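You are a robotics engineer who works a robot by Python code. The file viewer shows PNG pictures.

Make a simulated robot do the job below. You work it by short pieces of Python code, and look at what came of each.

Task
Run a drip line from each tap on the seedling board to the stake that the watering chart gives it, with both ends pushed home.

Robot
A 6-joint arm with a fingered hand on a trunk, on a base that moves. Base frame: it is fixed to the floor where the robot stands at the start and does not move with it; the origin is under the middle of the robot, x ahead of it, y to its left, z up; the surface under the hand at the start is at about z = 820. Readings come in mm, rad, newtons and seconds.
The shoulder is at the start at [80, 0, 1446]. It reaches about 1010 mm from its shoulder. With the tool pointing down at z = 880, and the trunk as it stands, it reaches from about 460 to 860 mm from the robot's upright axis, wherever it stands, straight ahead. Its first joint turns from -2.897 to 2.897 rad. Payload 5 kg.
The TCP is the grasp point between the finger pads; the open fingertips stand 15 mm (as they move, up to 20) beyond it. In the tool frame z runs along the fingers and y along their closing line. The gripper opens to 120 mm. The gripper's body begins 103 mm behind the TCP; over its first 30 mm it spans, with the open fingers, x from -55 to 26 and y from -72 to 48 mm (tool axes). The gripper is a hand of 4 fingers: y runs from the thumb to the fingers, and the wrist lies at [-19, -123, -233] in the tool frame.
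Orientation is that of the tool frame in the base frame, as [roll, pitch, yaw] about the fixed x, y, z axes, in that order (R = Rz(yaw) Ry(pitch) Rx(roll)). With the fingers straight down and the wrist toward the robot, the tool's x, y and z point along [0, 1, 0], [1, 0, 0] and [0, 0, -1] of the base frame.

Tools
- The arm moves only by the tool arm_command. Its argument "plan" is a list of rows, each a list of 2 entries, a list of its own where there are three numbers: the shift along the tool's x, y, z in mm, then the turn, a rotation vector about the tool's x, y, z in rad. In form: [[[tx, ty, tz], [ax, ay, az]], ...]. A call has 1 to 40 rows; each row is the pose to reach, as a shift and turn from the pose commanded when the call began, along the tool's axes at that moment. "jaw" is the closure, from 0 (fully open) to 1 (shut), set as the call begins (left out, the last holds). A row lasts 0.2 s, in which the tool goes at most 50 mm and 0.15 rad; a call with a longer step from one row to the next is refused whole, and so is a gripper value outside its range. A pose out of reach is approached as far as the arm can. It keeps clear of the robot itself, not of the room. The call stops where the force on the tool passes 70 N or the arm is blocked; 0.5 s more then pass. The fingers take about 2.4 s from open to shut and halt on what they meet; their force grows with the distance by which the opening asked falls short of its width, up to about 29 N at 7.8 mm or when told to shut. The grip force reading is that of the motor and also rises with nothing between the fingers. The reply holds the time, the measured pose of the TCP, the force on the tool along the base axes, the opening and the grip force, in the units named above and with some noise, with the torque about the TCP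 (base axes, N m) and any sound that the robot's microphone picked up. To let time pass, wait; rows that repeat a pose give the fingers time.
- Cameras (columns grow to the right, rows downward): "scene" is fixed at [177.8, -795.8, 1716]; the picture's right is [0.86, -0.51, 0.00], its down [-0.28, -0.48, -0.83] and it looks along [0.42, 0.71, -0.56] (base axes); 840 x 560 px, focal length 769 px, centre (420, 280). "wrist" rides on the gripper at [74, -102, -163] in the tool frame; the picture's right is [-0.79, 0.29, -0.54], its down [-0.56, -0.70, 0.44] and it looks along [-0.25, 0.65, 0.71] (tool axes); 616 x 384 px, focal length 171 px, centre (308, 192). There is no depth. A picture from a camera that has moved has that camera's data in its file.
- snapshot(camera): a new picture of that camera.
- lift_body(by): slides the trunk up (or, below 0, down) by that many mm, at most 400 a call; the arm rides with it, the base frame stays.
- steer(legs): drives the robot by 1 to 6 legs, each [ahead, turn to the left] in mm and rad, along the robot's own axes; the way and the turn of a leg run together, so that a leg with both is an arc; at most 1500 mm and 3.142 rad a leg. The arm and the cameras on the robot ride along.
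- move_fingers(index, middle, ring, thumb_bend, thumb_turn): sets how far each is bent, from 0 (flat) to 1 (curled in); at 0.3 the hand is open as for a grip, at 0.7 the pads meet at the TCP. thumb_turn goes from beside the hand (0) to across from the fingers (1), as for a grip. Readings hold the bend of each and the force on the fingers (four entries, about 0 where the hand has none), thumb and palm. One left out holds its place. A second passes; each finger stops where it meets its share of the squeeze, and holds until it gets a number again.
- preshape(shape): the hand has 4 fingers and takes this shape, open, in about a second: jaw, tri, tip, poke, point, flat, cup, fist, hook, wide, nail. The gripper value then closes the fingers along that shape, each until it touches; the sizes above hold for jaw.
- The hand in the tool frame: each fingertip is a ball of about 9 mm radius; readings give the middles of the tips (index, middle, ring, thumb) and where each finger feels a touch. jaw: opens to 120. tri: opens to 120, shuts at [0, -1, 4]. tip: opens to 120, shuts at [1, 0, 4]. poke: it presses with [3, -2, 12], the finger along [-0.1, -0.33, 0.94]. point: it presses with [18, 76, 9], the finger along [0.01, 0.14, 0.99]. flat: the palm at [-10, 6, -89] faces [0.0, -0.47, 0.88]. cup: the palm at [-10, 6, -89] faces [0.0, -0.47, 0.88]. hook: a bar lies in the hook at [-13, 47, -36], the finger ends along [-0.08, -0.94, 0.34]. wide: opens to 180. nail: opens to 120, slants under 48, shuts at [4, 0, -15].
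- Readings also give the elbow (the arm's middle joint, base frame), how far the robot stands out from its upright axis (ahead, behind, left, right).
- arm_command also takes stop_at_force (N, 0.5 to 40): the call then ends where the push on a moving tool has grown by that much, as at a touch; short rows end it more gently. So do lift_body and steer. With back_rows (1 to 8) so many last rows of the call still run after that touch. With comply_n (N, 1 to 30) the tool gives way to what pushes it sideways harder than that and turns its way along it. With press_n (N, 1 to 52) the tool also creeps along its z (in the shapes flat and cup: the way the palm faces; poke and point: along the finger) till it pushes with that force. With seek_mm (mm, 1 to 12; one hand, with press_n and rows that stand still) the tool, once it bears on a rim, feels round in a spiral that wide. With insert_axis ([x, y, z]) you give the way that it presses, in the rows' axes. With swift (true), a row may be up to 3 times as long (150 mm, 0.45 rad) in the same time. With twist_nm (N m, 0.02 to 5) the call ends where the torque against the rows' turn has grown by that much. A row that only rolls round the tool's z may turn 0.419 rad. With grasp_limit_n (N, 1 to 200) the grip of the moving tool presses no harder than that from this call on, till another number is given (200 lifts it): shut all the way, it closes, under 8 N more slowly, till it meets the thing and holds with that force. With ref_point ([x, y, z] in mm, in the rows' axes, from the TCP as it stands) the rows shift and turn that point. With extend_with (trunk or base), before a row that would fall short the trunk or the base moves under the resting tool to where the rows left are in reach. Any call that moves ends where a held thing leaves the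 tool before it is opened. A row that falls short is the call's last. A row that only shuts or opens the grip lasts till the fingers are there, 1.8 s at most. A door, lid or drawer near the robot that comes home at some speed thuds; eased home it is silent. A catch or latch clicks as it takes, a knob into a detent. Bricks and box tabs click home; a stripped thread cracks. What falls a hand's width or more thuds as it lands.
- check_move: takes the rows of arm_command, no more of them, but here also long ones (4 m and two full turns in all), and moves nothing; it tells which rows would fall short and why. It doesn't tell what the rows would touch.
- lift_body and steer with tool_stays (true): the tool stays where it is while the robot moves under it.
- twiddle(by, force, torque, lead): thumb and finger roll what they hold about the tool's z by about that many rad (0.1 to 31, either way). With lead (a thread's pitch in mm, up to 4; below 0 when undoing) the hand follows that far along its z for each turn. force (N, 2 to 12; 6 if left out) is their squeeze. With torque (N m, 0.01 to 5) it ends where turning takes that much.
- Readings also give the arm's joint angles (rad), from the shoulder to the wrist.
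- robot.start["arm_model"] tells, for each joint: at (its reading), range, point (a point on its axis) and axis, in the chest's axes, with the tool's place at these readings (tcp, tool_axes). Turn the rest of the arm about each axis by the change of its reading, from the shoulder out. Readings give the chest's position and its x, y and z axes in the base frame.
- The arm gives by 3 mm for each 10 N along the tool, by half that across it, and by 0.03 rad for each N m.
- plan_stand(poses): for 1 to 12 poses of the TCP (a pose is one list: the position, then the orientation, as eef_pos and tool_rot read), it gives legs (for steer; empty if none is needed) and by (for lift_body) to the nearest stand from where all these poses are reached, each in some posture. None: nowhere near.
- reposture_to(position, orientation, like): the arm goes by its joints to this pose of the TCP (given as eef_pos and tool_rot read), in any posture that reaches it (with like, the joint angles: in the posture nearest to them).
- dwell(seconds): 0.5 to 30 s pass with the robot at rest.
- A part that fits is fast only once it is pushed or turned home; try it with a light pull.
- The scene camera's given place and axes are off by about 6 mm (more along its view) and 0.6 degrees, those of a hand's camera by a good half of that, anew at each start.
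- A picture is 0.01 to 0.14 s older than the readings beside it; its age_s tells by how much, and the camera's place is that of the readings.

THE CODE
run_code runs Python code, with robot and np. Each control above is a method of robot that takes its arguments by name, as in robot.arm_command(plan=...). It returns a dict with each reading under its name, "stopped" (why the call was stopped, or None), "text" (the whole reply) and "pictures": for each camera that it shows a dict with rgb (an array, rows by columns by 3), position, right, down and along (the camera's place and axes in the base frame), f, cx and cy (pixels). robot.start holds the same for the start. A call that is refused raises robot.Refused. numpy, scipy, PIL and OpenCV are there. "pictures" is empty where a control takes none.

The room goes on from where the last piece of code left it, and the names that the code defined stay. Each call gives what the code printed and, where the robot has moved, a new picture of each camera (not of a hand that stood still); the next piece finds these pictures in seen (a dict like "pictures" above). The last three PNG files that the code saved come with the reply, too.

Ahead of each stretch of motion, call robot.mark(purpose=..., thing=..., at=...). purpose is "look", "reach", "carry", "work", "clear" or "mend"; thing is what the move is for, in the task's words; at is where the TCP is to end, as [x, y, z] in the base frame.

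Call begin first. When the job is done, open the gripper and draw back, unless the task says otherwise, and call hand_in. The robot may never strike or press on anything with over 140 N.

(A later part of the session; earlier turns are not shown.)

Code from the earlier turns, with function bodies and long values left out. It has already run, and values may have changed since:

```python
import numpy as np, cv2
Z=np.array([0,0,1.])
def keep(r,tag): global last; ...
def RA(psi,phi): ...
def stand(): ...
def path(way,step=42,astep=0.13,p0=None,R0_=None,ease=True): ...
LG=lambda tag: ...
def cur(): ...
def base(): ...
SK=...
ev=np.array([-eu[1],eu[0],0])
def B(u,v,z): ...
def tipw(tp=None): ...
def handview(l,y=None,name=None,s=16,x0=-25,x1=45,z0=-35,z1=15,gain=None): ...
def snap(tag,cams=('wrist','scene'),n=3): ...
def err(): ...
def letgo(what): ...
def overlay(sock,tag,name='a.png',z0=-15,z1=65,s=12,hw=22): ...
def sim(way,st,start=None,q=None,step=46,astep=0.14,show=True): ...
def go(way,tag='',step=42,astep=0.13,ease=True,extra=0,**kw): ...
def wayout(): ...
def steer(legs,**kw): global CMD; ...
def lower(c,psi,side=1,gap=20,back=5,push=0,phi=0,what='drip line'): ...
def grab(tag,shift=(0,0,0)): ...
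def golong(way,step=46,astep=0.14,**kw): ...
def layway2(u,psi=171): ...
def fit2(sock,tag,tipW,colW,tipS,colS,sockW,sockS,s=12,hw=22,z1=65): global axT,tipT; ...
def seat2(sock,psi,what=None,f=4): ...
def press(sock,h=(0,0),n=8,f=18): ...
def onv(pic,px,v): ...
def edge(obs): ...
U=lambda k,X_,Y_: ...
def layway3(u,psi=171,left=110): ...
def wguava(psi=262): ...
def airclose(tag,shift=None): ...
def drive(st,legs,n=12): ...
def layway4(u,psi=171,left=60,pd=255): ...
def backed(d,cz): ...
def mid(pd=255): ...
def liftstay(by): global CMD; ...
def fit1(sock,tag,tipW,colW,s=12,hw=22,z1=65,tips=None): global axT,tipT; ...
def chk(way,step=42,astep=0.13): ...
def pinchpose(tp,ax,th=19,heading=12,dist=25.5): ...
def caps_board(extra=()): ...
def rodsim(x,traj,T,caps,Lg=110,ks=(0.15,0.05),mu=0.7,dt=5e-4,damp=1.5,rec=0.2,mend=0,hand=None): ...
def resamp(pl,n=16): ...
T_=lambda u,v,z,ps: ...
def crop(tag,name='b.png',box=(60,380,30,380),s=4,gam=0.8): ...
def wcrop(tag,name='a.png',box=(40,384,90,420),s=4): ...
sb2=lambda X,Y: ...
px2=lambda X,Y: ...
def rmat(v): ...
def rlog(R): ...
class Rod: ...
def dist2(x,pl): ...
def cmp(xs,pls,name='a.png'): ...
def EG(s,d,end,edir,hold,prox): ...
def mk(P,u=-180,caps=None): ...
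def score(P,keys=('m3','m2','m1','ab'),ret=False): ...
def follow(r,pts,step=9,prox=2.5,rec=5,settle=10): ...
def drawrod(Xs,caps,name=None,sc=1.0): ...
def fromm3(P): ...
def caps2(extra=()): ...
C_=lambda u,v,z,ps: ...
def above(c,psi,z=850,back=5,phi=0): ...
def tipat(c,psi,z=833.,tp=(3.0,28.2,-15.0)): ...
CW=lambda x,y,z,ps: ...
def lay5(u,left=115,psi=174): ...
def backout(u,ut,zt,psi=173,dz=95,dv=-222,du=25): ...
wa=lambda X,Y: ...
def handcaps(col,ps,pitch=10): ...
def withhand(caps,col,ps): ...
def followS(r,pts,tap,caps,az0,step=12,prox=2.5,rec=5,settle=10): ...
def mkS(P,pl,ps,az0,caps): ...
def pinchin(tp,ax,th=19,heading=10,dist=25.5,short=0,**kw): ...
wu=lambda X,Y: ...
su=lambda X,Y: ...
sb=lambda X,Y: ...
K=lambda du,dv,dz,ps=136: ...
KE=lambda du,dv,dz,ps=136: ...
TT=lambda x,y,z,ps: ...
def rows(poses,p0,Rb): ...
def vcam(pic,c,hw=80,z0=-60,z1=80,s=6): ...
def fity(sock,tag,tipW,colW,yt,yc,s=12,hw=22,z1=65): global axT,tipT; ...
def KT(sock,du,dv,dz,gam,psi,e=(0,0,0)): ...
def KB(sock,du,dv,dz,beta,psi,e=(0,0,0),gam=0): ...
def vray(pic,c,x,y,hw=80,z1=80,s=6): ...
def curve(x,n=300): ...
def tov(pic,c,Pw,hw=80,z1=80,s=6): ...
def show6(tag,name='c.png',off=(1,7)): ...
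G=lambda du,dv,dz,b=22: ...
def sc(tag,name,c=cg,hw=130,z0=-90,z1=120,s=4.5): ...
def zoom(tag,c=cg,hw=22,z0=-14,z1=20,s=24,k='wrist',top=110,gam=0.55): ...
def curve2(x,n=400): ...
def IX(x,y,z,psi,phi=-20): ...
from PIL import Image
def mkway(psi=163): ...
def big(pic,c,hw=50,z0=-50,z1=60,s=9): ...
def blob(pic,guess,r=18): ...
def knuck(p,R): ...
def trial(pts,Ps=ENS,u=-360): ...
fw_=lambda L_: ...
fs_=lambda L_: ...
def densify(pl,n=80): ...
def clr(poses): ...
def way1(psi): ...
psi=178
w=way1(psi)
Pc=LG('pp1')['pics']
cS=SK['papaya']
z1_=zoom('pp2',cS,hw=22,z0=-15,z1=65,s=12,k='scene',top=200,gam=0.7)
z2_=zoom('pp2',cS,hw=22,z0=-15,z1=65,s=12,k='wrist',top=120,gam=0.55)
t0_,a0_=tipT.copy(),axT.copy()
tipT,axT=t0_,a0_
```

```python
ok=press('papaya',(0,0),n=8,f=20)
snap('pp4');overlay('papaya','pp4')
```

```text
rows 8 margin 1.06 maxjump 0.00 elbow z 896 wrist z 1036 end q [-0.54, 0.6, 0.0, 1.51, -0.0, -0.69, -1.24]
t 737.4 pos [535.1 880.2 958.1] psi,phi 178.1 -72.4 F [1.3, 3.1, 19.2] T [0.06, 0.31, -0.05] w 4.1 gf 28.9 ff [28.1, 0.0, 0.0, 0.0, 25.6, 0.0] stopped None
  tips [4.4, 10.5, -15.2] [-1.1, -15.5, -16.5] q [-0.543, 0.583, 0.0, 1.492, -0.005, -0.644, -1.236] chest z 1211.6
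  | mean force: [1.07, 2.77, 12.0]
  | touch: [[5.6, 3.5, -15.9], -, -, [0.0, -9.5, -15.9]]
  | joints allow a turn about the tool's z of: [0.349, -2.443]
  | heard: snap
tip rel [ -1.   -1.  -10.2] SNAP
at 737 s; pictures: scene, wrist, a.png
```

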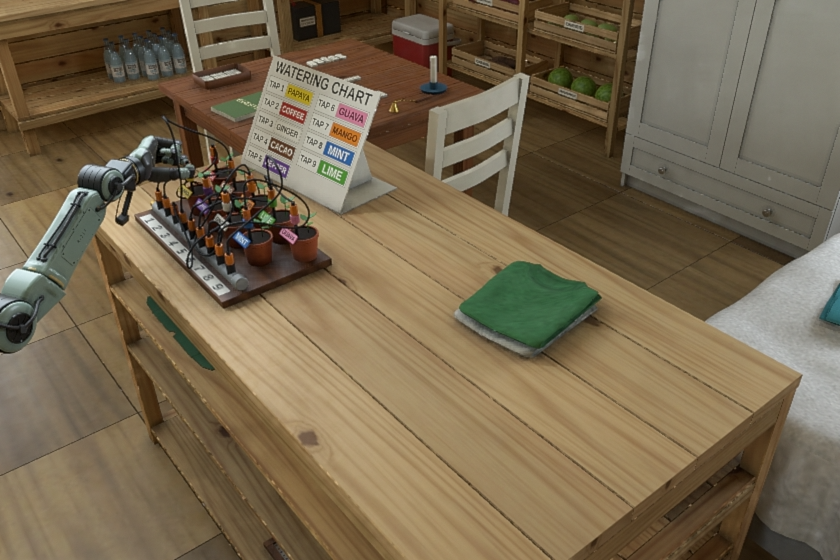

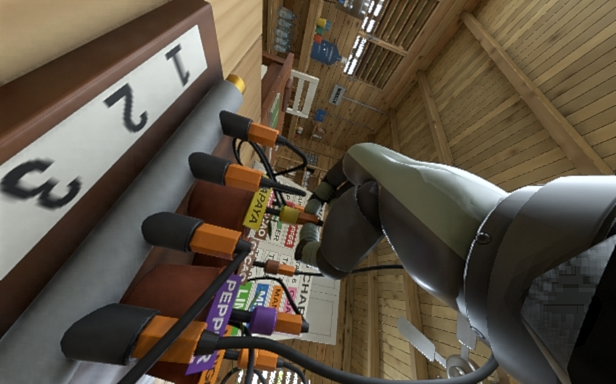

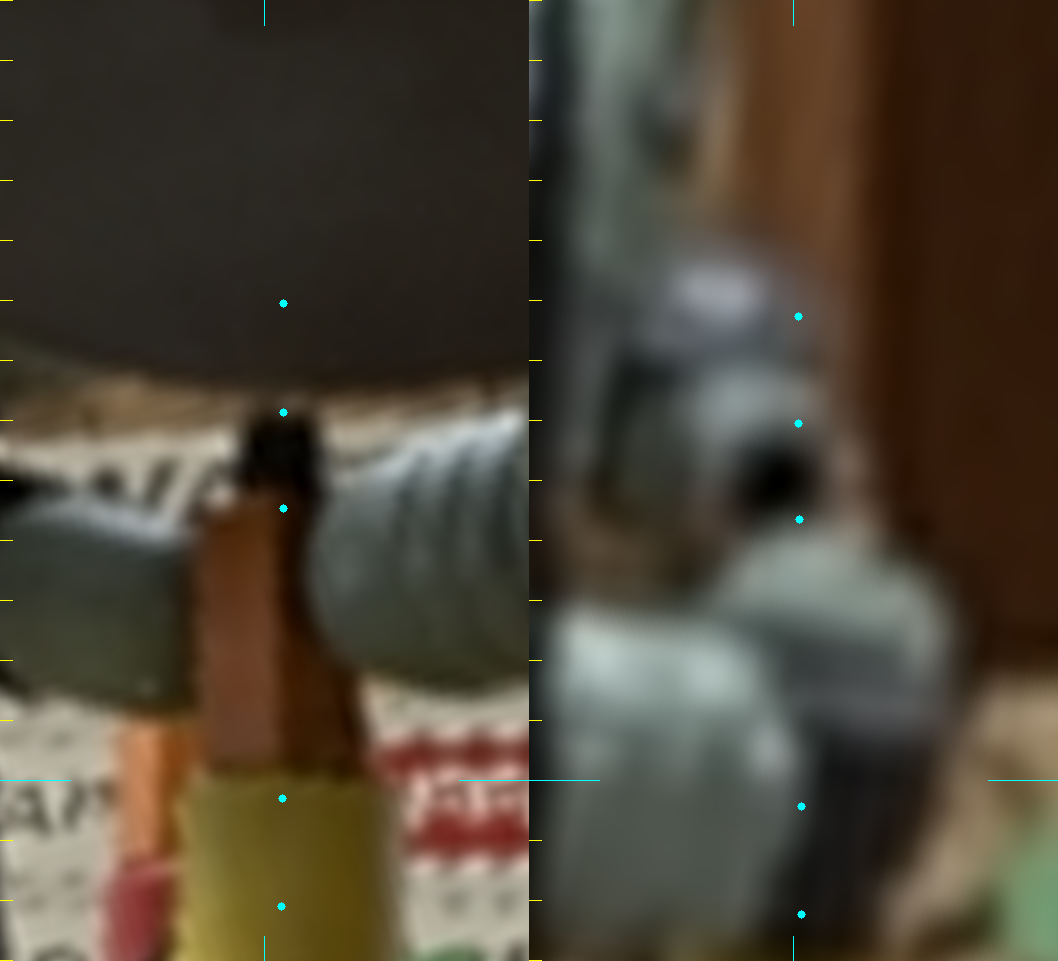

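```python
letgo('drip line 1 at the papaya stake')
p0,Rc=cur()
way=[(p0-36*Rc[:,2]+6*Z,Rc),(B(-335,-30,1012),RA(175,-72)),(B(-305,-125,1025),RA(168,-72)),(B(-262,-185,1020),RA(162,-72))]
ps=path(way,36,0.13);print(clr(ps))
t=sim(way,stand(),step=36,astep=0.13);chk(way)
robot.mark(purpose='clear',thing='drip lines',at=[float(v) for v in way[-1][0]])
go(way,step=34)
snap('fin1',n=4);Pc=LG('fin1')['pics']
Image.fromarray(vcam(Pc['wrist'],B(-180,70,930),hw=260,z0=-110,z1=150,s=2.6)).save('a.png')
Image.fromarray(vcam(Pc['scene'],B(-180,70,930),hw=220,z0=-190,z1=230,s=2.8)).save('b.png')
```

```text
t 738.3 pos [535.7 880.5 959. ] psi,phi 178.0 -71.9 F [0.9, 1.4, 2.8] T [0.04, 0.06, -0.02] w 4.1 gf 28.7 ff [28.8, 0.1, 0.1, 0.1, 27.8, 0.1] stopped None
  tips [6.1, 9.2, -15.6] [0.0, -16.5, -17.0] q [-0.545, 0.588, 0.0, 1.501, -0.005, -0.667, -1.236] chest z 1210.6
  | mean force: [0.8, 2.17, 9.56]
  | touch: [[5.0, 4.6, -15.9], -, -, [1.1, -8.8, -15.7]]
  | joints allow a turn about the tool's z of: [0.349, -2.443]
t 739.4 pos [534.6 880.  956. ] psi,phi 178.0 -71.8 F [-0.4, -0.4, -0.6] T [0.01, -0.03, -0.02] w 28.6 gf 0.0 ff [0.0, 0.0, 0.0, 0.0, 0.0, 0.0] stopped None
  tips [3.2, 24.3, -14.7] [1.5, -24.7, -15.7] q [-0.543, 0.586, 0.0, 1.499, -0.003, -0.665, -1.239] chest z 1210.8
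  | mean force: [-0.4, 0.42, 1.18]
  | joints allow a turn about the tool's z of: [0.349, -2.443]
{'arch4': 52, 'line2': 24, 'line1': 28, 'pepper': 48, 'coffee': 87, 'papaya': 24}
rows 10 margin 0.29 maxjump 0.14 elbow z 838 wrist z 1035 end q [-0.98, 0.33, 0.0, 2.28, -0.73, -1.42, -1.02]
   clearance 109 [-227. -168. 1035.]
every row is in reach
fingertips at the last pose, as now bent (base frame): [[271.0, 810.0, 1021.0], [229.0, 795.0, 1048.0], [226.0, 791.0, 1072.0], [255.0, 765.0, 1023.0]]
rows 10 margin 0.29 maxjump 0.14 elbow z 838 wrist z 1035 end q [-0.98, 0.33, 0.0, 2.28, -0.73, -1.42, -1.02]
t 742.0 pos [ 278.1  783.1 1020.8] psi,phi 162.0 -71.8 F [0.5, 0.0, 0.4] T [-0.01, 0.01, -0.02] w 28.5 gf 0.0 ff [0.0, 0.0, 0.0, 0.0, 0.0, 0.0] stopped None
  tips [4.4, 22.5, -14.6] [1.8, -23.1, -16.2] q [-0.981, 0.328, 0.0, 2.279, -0.728, -1.419, -1.012] chest z 1210.8
  | joints allow a turn about the tool's z of: [2.618, -0.873]
  err [1.6 0.1 0.8] [-0.1  0.2  0.4]
at 742 s; pictures: scene, wrist, a.png, b.png
```

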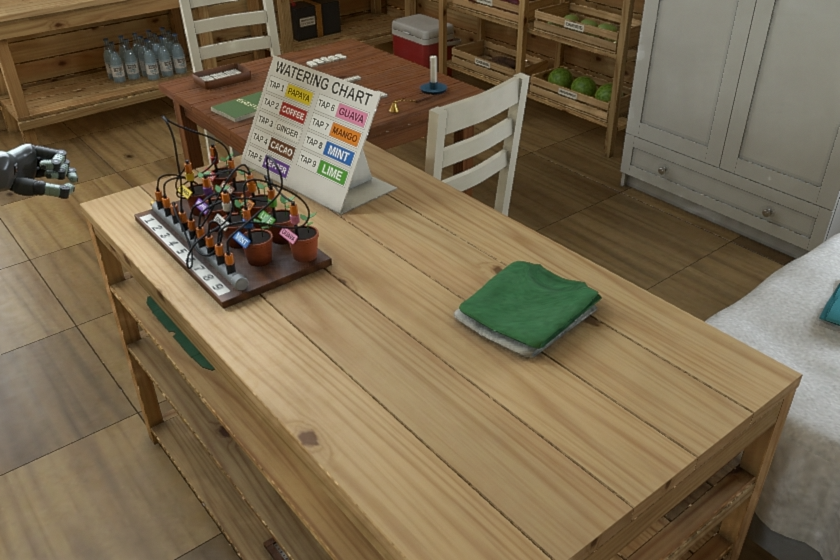

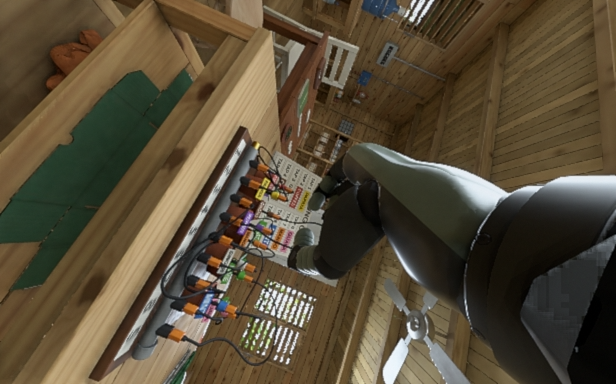

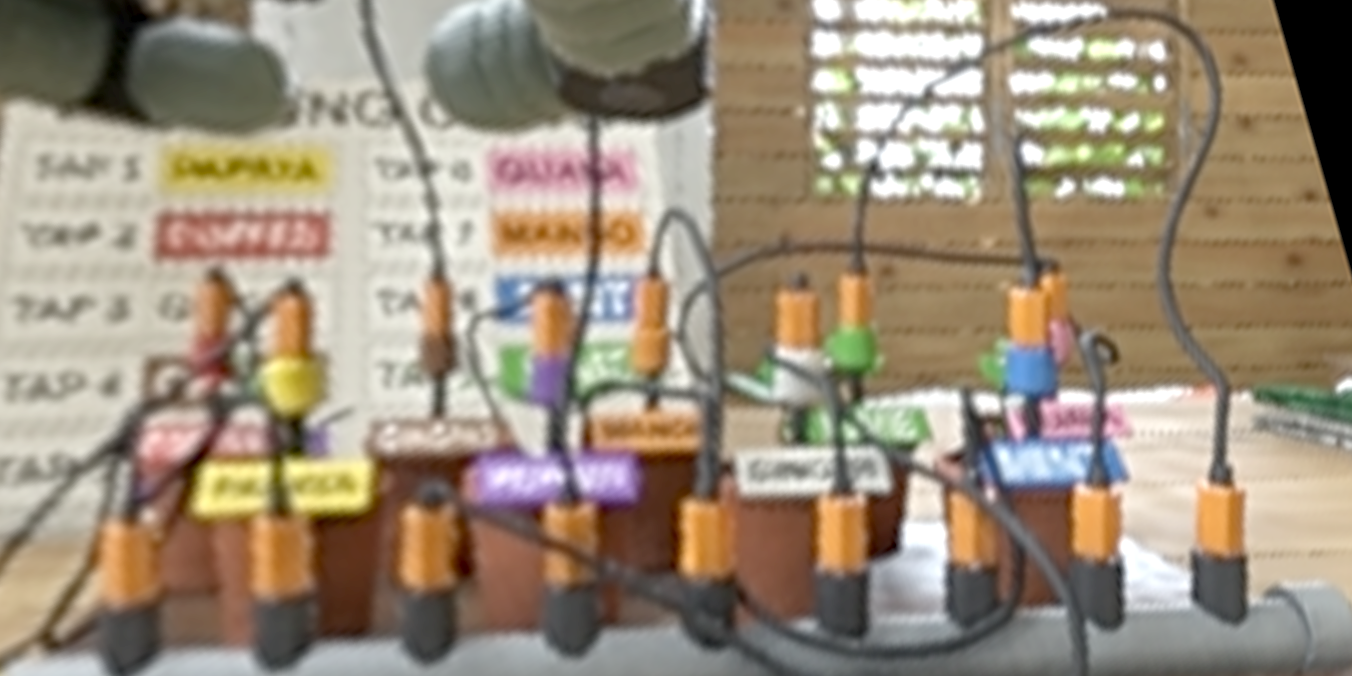

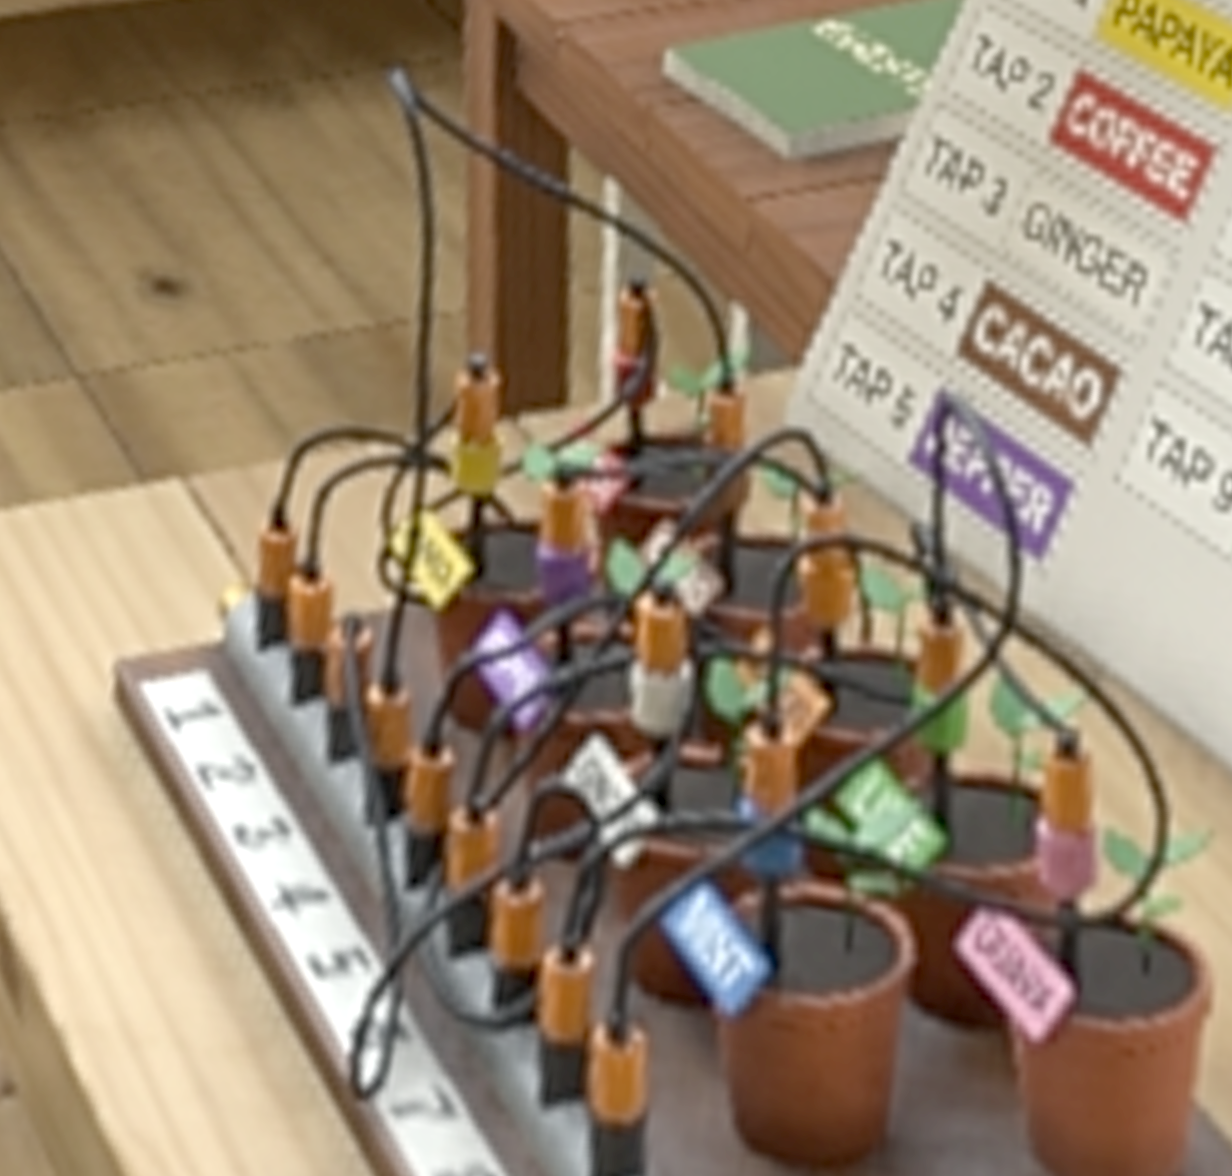

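```python
names=['tap%d'%k for k in range(1,10)];stk=['papaya','coffee','ginger','cacao','pepper','guava','mango','mint','lime']
def tile(pic,n):
    im=np.ascontiguousarray(vcam(pic,SK[n],hw=15,z0=-22,z1=42,s=5))
    cv2.line(im,(0,42*5),(18,42*5),(0,255,255),1);cv2.line(im,(132,42*5),(150,42*5),(0,255,255),1)
    cv2.line(im,(0,18*5),(18,18*5),(255,255,0),1);cv2.line(im,(132,18*5),(150,18*5),(255,255,0),1)
    cv2.putText(im,n,(4,14),0,0.5,(255,0,255),1);return im
Image.fromarray(np.vstack([np.hstack([tile(Pc['wrist'],n) for n in L_]) for L_ in(names,stk)])).save('a.png')
Image.fromarray(np.vstack([np.hstack([tile(Pc['scene'],n) for n in L_]) for L_ in(names,stk)])).save('b.png')
s0=robot.start['pictures']['scene']['rgb'].astype(np.uint8);s1=Pc['scene']['rgb'].astype(np.uint8)
Image.fromarray(np.vstack([s0,s1])).save('c.png')
```

```text
at 742 s; pictures: a.png, b.png, c.png
```

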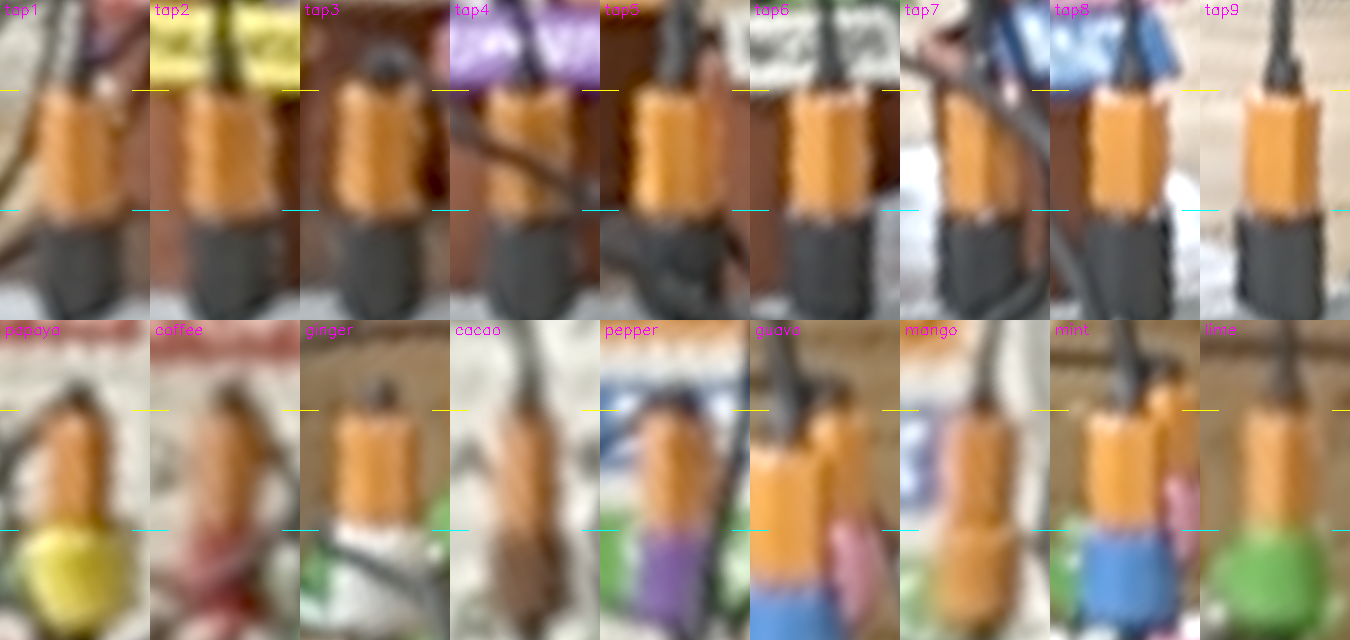

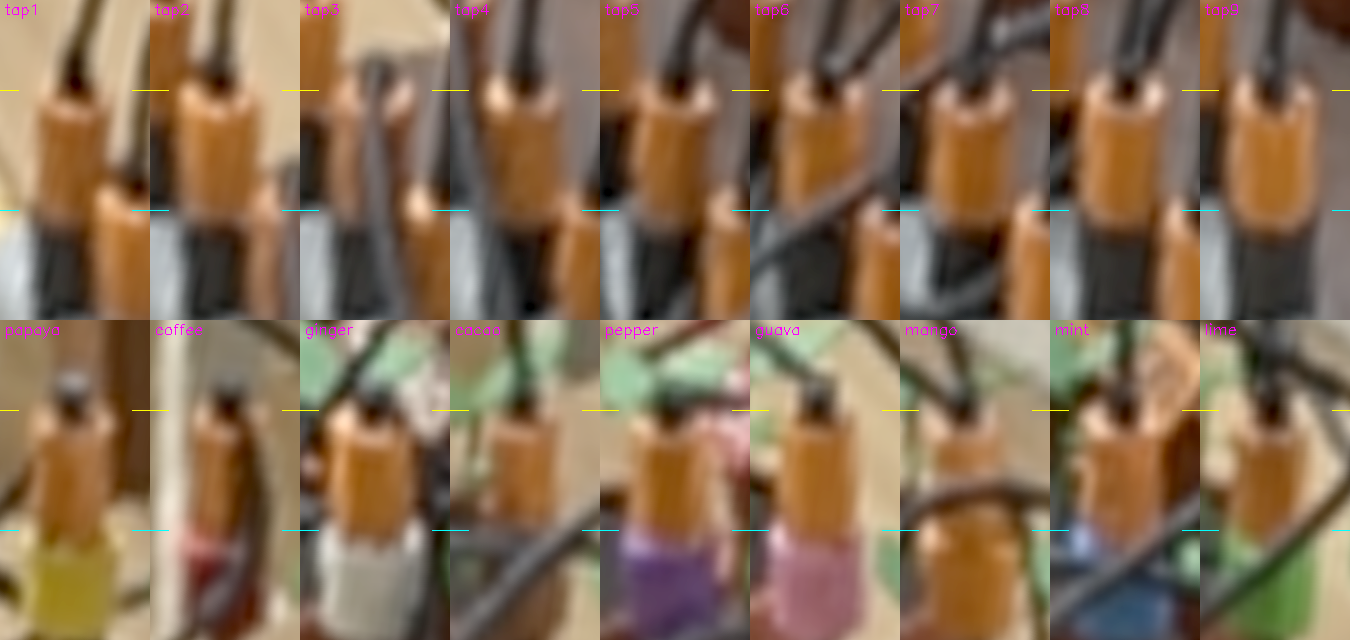

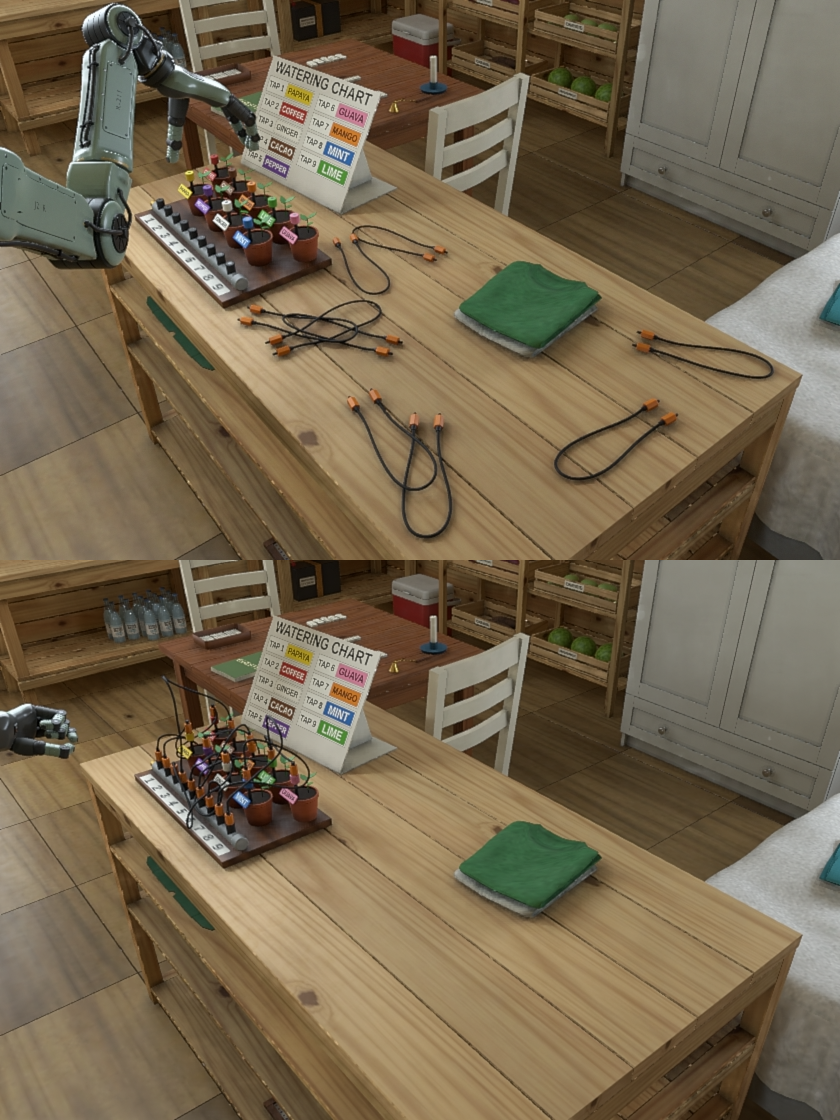

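```python
p0,Rc=base()
way=[(p0-35*ev+55*Z,Rc)]
t=sim(way,stand(),step=14);chk(way)
robot.mark(purpose='clear',thing='drip lines',at=[float(v) for v in way[-1][0]])
go(way,step=11,jaw=0)
snap('fin2',n=2)
Image.fromarray(vcam(LG('fin2')['pics']['scene'],B(-180,70,930),hw=220,z0=-190,z1=230,s=2.2)).save('b.png')
print(last.get('opening'),[k for k in last.keys()][:40])
```

```text
rows 6 margin 0.20 maxjump 0.03 elbow z 840 wrist z 1117 end q [-1.06, 0.43, 0.0, 2.37, -0.8, -1.59, -1.13]
   clearance 344 [-151. -500.  959.]
every row is in reach
fingertips at the last pose, as now bent (base frame): [[235.0, 805.0, 1076.0], [194.0, 790.0, 1103.0], [191.0, 786.0, 1127.0], [221.0, 761.0, 1078.0]]
rows 7 margin 0.20 maxjump 0.03 elbow z 840 wrist z 1116 end q [-1.06, 0.43, 0.0, 2.37, -0.8, -1.59, -1.13]
t 743.7 pos [ 242.6  777.6 1074.3] psi,phi 161.9 -71.8 F [-1.1, 1.0, -0.9] T [-0.01, 0.02, -0.02] w 112.9 gf 0.0 ff [0.1, 0.1, 0.0, 0.1, 0.0, 0.0] stopped None
  tips [-0.3, 68.0, 2.7] [0.2, -70.1, 1.5] q [-1.063, 0.433, 0.0, 2.368, -0.796, -1.585, -1.122] chest z 1210.8
  | joints allow a turn about the tool's z of: [2.618, -0.524]
  err [ 0.8 -0.5 -0.7] [-0.1  0.2  0.4]
None ['stopped', 'text', 'time_s', 'eef_pos', 'tool_rot', 'ft_force', 'torque', 'grip_width', 'gripper_force', 'shape', 'bend', 'finger forces', 'fingertips', 'joint angles', 'elbow', "joints allow a turn about the tool's z of", 'trunk travel left (down, up)', 'robot x, y, heading', 'stands out', 'chest position', 'chest axes', 'pictures']
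at 744 s; pictures: scene, wrist, b.png
```

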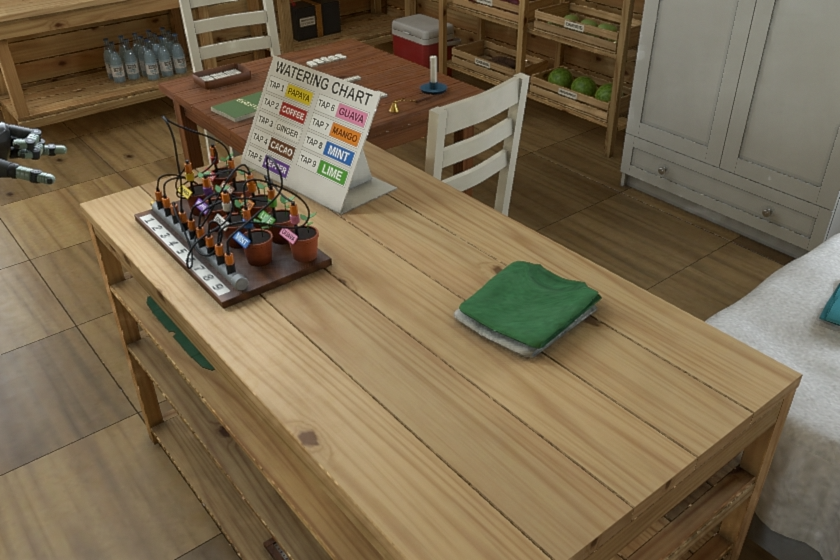

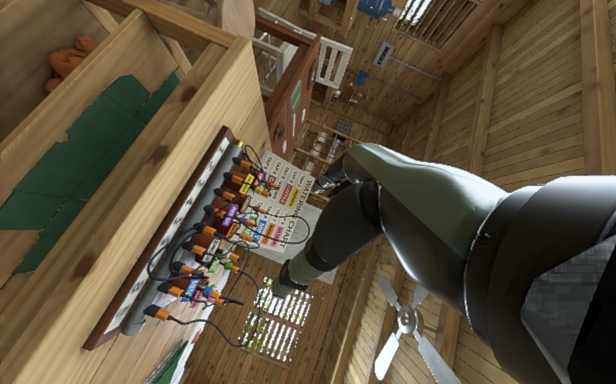

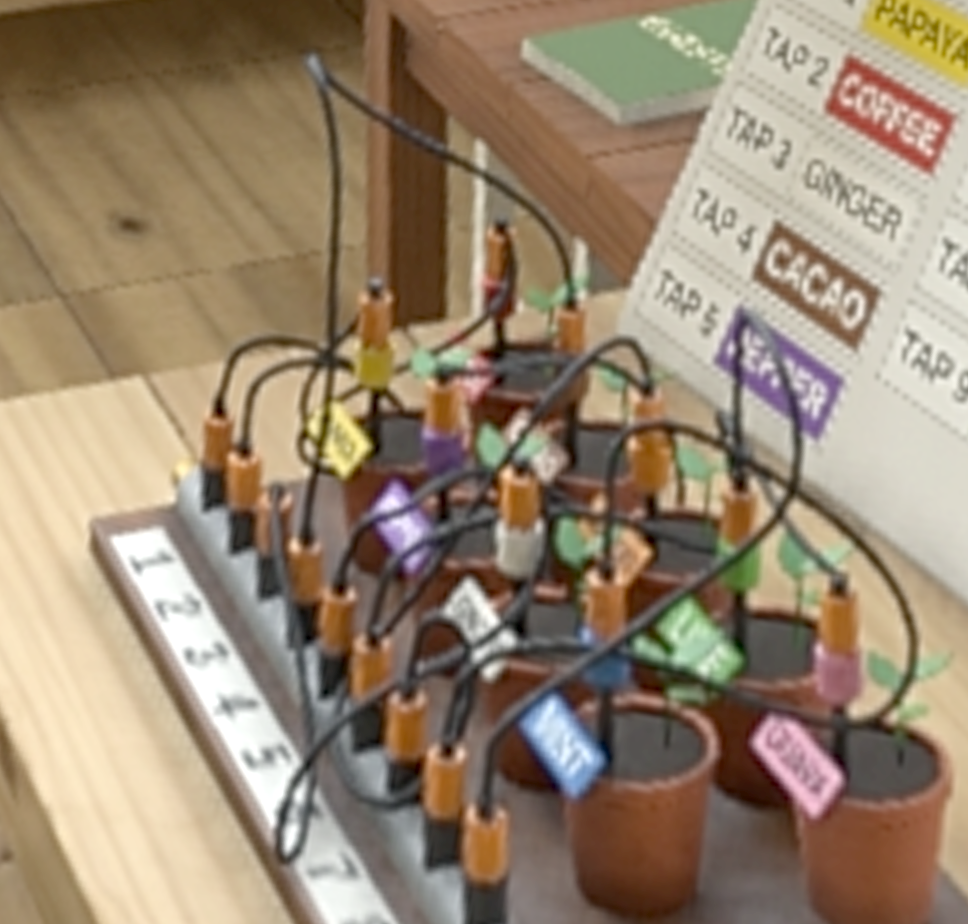

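Request:
hand_in()

```text
Handed in.
```

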